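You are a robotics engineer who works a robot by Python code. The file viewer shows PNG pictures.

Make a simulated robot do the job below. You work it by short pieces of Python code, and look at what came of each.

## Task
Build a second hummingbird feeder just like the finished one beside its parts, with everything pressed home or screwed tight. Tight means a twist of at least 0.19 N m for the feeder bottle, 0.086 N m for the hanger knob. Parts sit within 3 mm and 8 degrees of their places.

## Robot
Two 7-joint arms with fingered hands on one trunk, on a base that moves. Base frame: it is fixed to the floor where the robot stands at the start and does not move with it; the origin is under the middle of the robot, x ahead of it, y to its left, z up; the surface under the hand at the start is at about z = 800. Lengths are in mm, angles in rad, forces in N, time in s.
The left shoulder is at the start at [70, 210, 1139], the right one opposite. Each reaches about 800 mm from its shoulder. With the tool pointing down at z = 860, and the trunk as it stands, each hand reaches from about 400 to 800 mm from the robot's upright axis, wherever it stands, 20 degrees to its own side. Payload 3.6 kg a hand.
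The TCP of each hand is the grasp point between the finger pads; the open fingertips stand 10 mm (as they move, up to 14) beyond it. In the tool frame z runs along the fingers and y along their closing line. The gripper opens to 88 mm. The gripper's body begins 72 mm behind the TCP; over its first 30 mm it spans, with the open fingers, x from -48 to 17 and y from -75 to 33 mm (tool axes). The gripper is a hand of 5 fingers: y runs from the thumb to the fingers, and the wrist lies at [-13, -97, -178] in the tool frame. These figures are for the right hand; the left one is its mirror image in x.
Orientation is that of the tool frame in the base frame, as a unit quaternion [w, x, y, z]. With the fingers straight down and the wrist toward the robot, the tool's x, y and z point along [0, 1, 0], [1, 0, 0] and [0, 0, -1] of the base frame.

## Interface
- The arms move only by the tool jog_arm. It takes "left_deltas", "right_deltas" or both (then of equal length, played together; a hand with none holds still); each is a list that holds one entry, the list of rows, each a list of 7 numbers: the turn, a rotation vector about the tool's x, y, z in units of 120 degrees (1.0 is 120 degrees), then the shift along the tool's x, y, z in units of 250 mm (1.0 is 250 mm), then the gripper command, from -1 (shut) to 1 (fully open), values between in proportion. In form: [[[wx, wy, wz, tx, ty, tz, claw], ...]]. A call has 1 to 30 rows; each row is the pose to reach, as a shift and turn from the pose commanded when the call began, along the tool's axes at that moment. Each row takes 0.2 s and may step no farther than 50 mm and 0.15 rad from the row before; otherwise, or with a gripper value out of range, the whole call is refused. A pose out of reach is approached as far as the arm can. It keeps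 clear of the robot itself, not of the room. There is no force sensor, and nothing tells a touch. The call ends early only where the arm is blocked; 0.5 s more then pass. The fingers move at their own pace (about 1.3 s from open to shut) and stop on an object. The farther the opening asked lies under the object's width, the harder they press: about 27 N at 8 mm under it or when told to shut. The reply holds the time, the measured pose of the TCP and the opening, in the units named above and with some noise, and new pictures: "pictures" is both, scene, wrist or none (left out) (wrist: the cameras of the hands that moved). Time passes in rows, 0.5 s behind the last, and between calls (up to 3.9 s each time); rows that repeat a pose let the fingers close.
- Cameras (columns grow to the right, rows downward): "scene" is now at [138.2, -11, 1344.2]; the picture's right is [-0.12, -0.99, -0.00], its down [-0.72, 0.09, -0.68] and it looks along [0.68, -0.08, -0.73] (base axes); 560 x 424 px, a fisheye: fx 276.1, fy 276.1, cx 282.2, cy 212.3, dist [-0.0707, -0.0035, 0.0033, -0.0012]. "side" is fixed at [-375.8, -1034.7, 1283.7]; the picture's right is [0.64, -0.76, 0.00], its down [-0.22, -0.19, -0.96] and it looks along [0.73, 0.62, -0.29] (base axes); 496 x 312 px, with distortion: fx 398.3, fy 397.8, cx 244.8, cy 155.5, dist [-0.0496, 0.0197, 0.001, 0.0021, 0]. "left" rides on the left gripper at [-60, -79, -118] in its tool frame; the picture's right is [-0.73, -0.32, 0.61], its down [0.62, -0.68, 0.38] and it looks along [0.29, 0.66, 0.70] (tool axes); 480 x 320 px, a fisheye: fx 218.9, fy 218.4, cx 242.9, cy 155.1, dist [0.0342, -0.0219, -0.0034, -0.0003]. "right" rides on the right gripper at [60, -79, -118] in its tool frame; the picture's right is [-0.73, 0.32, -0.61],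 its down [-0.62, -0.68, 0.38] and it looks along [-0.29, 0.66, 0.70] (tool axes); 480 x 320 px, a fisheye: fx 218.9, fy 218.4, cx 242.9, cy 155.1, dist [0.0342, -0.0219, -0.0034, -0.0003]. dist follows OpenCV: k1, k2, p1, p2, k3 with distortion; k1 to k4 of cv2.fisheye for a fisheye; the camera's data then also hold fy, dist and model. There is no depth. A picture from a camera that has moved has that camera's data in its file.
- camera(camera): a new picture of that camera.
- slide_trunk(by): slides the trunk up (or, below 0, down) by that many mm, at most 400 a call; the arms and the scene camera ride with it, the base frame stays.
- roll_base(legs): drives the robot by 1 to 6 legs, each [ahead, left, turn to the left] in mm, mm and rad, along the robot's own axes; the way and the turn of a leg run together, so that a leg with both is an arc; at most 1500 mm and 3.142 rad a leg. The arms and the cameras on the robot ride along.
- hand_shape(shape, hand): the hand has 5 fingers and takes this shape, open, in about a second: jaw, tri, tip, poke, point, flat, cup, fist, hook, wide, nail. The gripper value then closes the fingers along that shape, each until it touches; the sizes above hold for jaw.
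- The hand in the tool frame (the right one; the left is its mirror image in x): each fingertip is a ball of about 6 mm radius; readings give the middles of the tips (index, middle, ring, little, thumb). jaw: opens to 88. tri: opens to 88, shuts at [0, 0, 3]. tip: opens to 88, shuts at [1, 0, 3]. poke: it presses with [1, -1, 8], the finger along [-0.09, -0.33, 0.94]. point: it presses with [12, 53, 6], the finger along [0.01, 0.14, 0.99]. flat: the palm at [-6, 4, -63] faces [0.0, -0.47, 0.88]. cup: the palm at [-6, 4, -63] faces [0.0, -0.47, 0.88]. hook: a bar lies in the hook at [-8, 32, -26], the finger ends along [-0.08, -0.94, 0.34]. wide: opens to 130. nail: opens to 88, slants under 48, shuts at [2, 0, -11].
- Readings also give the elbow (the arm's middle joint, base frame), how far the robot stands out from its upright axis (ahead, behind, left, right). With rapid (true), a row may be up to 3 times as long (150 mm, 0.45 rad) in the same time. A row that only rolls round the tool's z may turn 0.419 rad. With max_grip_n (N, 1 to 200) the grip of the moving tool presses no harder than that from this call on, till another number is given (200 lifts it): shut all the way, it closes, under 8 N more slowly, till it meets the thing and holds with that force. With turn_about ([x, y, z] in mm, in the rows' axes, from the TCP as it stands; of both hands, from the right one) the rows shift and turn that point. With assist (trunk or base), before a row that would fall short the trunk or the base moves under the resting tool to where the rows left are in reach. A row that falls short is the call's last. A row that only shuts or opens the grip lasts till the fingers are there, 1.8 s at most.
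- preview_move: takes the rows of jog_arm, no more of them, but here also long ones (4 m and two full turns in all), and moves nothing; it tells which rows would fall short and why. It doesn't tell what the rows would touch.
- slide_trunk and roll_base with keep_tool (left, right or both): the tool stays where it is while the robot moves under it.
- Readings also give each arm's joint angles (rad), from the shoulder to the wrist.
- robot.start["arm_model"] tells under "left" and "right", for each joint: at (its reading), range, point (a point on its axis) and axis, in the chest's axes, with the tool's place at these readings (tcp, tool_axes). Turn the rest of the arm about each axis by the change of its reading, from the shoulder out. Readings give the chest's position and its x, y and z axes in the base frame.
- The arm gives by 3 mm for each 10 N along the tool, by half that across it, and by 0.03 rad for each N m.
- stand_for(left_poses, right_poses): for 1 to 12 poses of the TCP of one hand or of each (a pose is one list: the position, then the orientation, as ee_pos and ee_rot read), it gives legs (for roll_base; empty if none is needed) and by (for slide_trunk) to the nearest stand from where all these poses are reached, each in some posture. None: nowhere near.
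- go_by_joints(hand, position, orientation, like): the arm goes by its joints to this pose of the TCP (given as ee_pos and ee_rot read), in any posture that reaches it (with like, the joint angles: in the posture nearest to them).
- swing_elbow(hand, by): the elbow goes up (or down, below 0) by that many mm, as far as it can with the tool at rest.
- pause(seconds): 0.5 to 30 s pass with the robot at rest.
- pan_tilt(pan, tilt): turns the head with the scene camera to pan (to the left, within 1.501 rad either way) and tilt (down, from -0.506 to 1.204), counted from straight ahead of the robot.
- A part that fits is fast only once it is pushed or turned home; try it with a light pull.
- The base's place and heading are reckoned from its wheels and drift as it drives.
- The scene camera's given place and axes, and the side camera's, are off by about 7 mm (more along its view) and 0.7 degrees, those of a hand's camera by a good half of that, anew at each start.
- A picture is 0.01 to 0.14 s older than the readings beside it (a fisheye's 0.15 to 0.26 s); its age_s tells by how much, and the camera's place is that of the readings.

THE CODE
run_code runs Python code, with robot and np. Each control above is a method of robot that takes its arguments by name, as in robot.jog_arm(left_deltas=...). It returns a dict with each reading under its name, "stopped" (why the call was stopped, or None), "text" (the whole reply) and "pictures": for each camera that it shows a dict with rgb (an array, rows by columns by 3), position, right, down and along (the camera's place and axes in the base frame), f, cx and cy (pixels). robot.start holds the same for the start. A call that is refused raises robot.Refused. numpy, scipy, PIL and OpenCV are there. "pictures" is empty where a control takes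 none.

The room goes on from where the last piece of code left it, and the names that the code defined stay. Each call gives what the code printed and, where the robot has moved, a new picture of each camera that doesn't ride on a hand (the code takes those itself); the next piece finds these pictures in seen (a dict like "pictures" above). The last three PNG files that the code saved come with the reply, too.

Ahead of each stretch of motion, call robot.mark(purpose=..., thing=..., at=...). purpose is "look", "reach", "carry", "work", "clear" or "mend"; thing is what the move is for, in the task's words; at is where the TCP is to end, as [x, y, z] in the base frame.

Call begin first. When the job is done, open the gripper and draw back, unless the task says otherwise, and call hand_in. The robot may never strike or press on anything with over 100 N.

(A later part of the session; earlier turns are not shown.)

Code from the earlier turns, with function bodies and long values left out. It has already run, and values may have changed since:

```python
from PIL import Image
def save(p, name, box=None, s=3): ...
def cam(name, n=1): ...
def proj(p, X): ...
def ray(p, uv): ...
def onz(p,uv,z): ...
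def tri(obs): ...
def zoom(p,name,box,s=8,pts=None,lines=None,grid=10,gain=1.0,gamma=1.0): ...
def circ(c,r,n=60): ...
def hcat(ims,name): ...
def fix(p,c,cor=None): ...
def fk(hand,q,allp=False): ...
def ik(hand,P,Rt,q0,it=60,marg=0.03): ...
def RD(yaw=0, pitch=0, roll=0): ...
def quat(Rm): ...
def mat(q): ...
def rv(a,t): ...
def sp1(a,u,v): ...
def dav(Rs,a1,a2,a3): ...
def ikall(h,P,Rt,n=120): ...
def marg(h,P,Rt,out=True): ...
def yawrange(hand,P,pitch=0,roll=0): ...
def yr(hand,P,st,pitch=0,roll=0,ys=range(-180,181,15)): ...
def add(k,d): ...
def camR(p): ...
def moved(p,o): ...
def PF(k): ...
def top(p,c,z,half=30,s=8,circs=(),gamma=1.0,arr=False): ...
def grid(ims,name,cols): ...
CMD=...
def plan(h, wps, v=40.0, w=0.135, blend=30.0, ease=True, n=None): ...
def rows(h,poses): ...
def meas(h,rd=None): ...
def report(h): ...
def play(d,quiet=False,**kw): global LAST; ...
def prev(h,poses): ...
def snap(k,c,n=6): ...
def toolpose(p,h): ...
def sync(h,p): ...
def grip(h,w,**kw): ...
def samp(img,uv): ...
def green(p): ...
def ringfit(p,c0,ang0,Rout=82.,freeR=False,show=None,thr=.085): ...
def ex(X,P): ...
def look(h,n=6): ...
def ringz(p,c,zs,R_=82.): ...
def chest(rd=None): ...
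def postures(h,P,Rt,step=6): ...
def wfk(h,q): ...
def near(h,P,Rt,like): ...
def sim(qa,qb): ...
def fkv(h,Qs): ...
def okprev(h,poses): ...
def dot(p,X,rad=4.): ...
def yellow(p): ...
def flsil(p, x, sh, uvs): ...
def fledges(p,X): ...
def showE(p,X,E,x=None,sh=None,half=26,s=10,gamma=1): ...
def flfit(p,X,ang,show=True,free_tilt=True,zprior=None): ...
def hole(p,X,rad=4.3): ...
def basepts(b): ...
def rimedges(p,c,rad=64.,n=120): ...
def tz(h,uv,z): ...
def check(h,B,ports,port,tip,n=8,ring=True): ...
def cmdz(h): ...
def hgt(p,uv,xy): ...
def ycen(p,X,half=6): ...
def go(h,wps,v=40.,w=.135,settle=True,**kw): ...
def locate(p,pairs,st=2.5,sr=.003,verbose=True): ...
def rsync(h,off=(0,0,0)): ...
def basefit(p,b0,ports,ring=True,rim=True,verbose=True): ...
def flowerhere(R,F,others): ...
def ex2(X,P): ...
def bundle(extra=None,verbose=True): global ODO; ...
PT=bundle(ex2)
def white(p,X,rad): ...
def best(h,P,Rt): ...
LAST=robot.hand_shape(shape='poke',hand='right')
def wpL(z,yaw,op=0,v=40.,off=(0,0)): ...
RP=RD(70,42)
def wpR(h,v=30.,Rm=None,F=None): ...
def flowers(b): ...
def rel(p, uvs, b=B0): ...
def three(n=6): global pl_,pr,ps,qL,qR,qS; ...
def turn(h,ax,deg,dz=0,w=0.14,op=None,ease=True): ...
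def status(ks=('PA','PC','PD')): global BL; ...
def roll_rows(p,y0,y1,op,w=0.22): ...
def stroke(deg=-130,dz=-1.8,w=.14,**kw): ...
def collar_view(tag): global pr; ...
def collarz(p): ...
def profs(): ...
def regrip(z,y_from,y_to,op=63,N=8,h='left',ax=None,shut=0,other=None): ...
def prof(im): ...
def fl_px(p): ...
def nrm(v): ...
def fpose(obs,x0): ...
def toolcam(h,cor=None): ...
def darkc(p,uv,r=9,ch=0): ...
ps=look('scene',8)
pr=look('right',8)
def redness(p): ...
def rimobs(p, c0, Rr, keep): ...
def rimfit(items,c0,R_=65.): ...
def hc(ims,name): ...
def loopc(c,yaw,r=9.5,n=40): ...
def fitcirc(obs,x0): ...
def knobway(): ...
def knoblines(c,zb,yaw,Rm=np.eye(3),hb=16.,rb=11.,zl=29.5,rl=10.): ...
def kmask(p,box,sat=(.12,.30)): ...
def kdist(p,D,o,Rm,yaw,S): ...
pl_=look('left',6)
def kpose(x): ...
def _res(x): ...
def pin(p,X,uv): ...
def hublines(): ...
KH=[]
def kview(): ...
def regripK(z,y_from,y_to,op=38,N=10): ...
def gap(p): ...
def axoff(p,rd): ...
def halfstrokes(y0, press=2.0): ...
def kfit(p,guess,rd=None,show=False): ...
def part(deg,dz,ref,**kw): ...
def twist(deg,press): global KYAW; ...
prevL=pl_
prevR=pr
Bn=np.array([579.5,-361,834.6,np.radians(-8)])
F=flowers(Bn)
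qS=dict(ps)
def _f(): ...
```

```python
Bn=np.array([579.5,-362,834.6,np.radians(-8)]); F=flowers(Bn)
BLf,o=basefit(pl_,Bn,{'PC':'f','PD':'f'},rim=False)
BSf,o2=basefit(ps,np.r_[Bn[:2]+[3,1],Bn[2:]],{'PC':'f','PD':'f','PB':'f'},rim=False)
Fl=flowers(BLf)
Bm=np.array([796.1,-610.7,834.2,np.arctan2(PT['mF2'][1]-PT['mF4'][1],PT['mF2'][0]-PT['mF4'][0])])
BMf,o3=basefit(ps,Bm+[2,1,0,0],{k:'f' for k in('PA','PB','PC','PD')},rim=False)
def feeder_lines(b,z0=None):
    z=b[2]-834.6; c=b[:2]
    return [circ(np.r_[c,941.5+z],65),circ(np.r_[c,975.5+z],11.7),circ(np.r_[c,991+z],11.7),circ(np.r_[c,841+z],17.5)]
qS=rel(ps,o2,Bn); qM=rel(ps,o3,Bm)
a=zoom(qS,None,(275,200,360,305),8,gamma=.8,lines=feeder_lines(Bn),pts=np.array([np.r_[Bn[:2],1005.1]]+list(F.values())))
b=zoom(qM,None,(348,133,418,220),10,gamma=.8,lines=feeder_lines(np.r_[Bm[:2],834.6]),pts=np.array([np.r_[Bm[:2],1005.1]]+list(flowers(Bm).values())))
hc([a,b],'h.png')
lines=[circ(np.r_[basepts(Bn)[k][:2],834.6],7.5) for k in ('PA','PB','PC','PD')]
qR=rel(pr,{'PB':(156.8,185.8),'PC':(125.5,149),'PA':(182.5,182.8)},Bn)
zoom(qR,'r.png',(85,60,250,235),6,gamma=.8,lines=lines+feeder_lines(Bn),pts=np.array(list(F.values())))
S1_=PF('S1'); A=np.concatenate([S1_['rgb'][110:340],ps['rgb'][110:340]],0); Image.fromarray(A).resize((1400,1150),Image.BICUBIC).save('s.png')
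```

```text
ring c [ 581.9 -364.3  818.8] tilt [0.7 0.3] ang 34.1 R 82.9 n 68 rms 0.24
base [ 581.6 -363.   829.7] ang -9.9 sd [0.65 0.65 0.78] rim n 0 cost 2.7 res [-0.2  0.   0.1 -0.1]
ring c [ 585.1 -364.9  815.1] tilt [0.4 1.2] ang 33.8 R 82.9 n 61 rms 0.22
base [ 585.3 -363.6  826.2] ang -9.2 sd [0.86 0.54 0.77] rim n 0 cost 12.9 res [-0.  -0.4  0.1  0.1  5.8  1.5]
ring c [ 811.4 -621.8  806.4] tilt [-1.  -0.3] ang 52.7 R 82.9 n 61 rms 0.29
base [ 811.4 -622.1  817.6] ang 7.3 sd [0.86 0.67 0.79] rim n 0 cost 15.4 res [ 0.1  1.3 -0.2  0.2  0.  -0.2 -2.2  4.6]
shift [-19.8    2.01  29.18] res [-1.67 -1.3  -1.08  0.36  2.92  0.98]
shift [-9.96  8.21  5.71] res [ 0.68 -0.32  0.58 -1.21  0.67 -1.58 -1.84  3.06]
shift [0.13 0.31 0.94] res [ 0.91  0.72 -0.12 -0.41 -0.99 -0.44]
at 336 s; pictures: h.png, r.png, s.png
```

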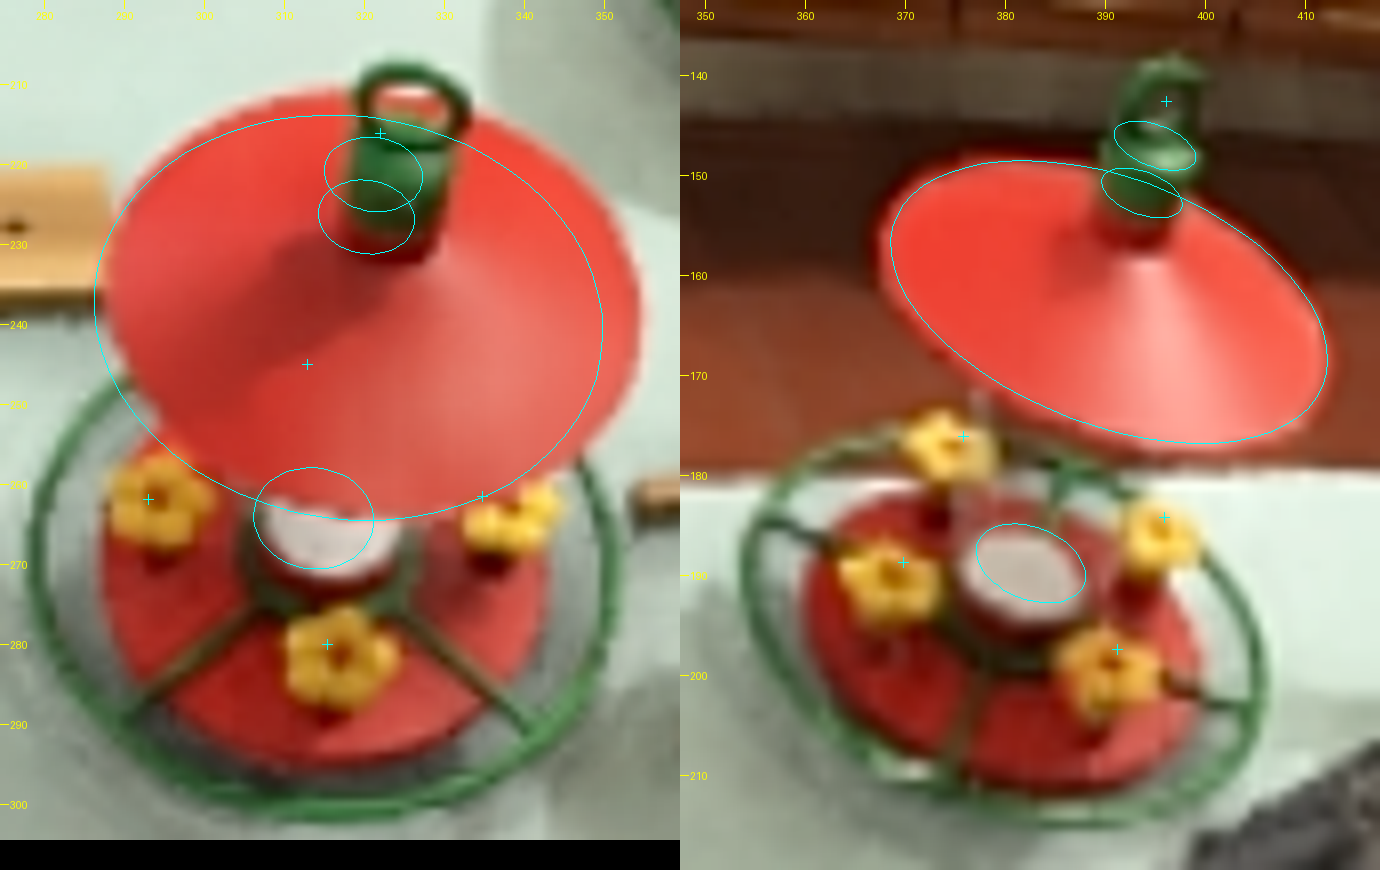

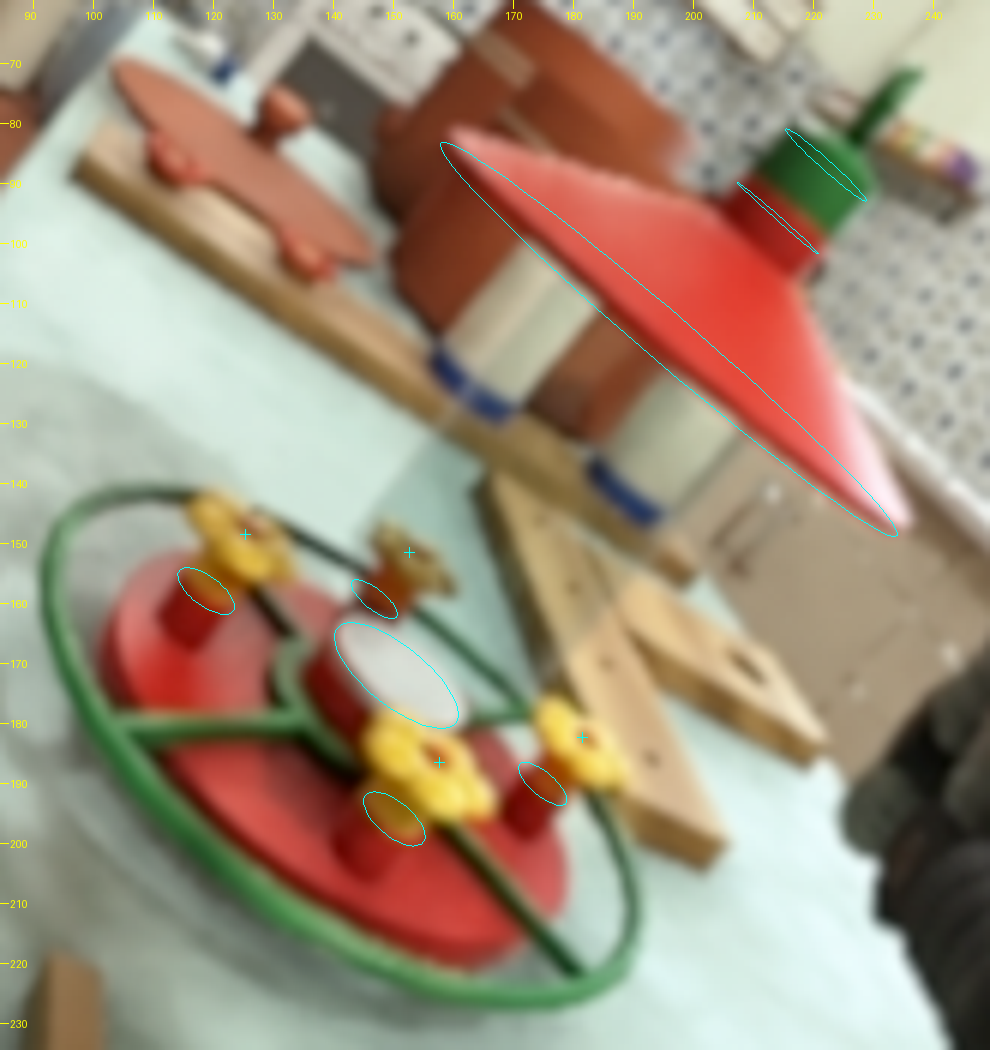

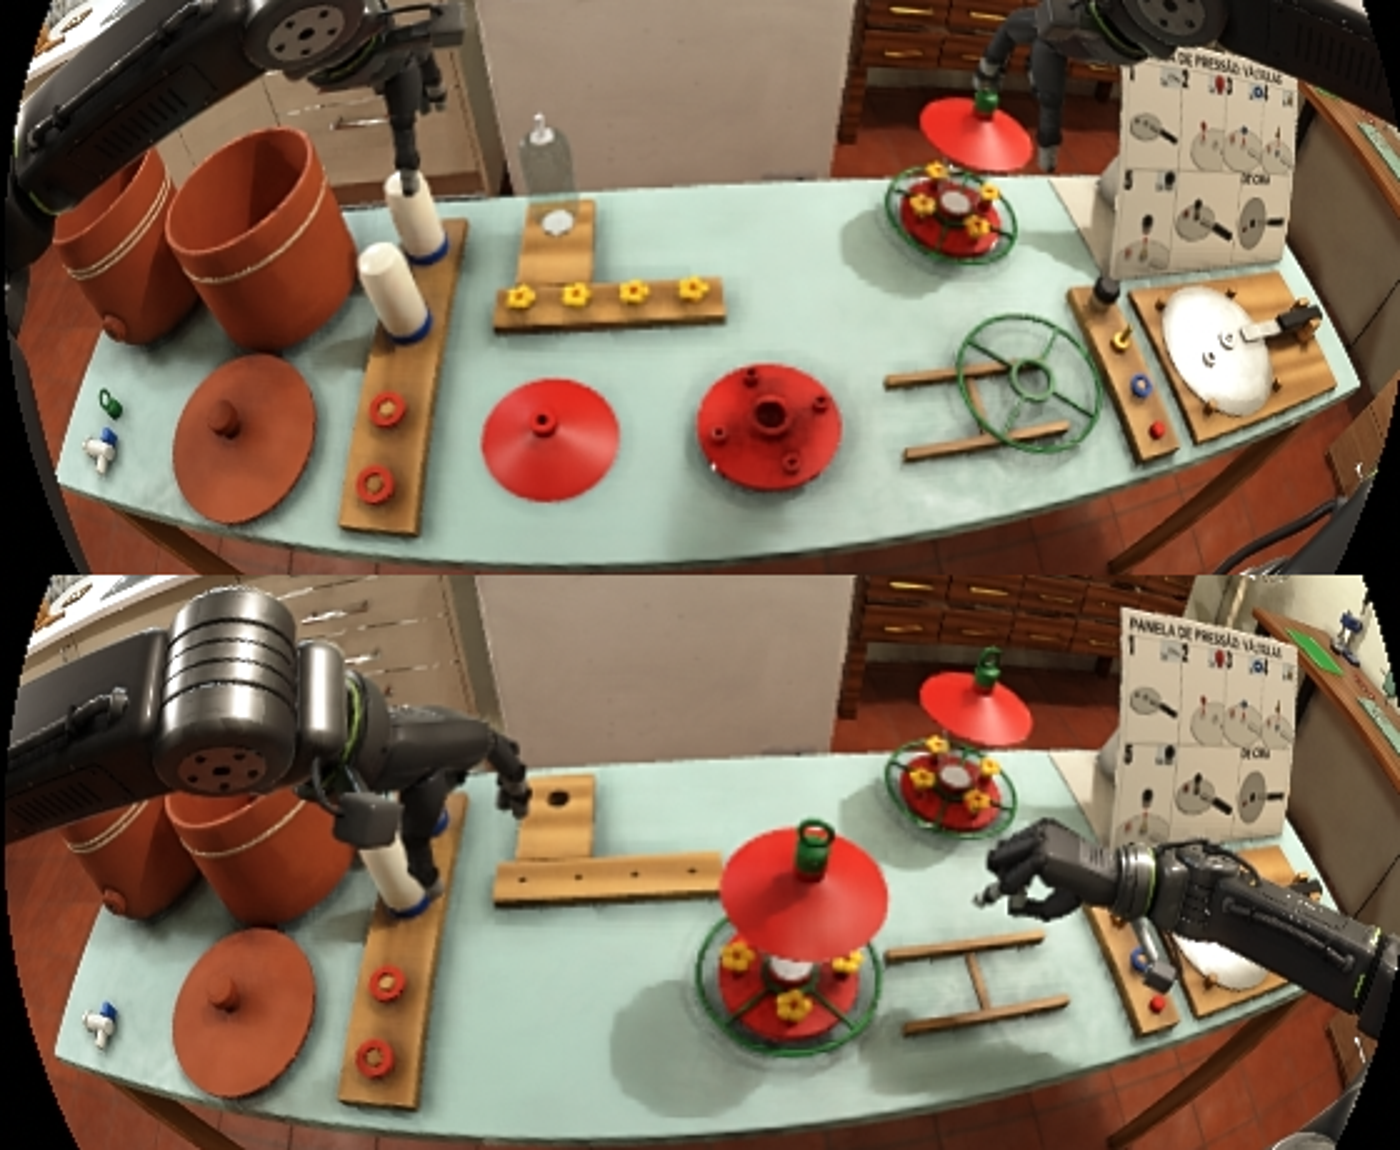

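```python
cM=onz(ps,np.array([(368.8,190.3),(374.3,177.3),(395.5,185.8),(390.3,199.)]),850.9).mean(0)
fC,fD=onz(ps,np.array([(316.8,281.2),(294.4,261.6)]),850.9); mid=(fC+fD)/2; dv=(fD-fC)/2; cN=mid+np.array([dv[1],-dv[0],0]); print(cM,cN,np.linalg.norm(fD-fC))
for nm,c_ in (('new',cN),('model',cM)):
    E=rimobs(ps,np.r_[c_[:2],942.],65,lambda uv:True); print(nm,len(E))
print('loop z new',hgt(ps,(325.8,212.6),cN[:2]),'model',hgt(ps,(395.3,143.3),cM[:2]))
def FL(c_): return [circ(np.r_[c_[:2],942.5],65),circ(np.r_[c_[:2],976.5],11.7),circ(np.r_[c_[:2],992],11.7),circ(np.r_[c_[:2],841],17.5)]
a=zoom(ps,None,(275,200,360,305),8,gamma=.8,lines=FL(cN),pts=np.array([np.r_[cN[:2],1006.1]]))
b=zoom(ps,None,(348,133,418,220),10,gamma=.8,lines=FL(cM),pts=np.array([np.r_[cM[:2],1006.1]]))
hc([a,b],'h.png')
zoom(pr,'r.png',(100,135,200,225),10,gamma=.7)
```

```text
[ 793.7420919  -608.33659114  850.9       ] [ 579.52976017 -361.78682064  850.9       ] 66.79796856208962
new 45
model 9
loop z new [ 579.26474759 -362.4755242  1006.85214959] model [ 793.9039452  -608.10435358 1005.37664249]
at 336 s; pictures: h.png, r.png
```

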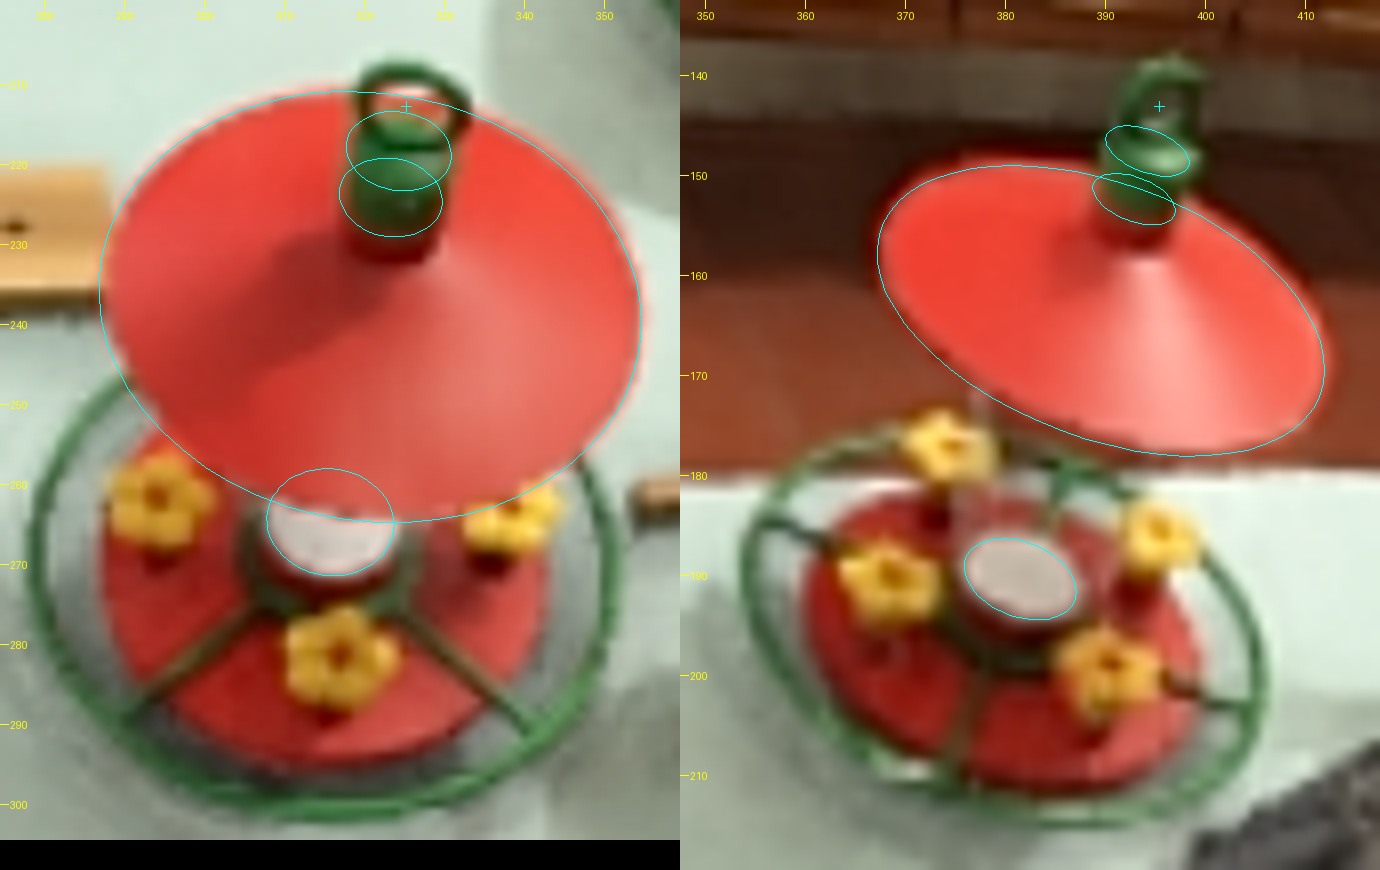

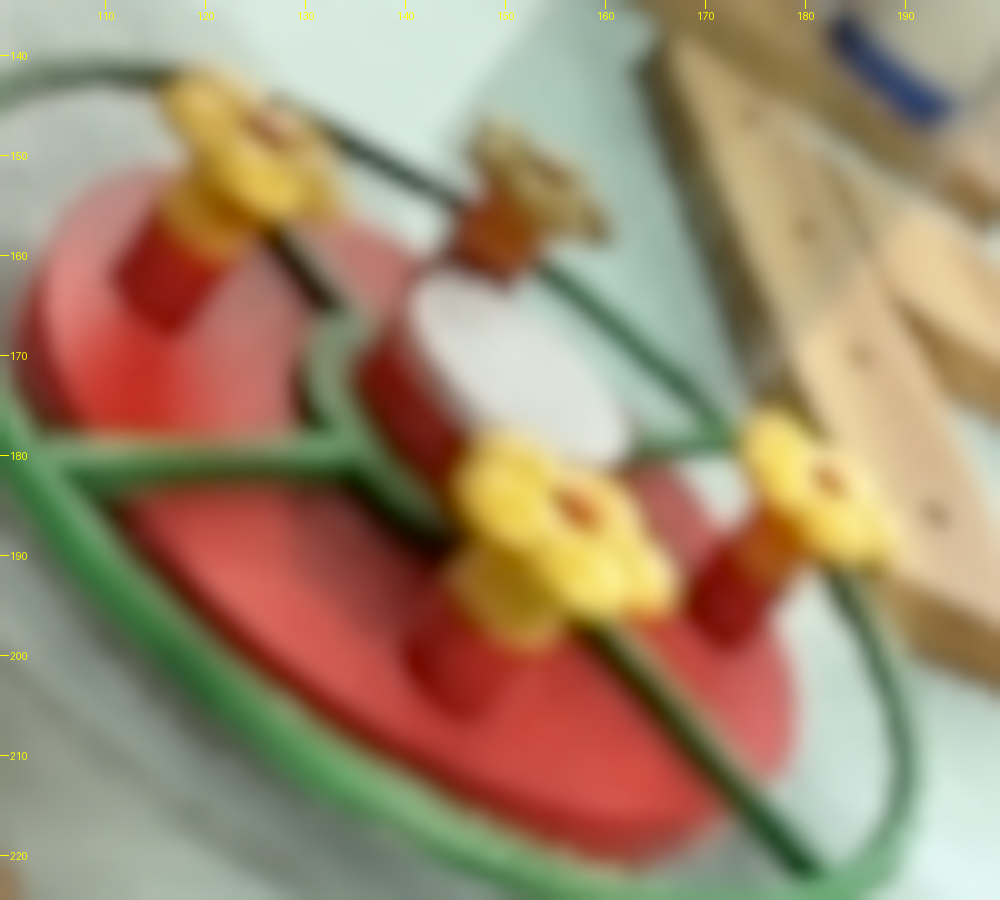

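Request:
hand_in()

```text
Handed in.
```

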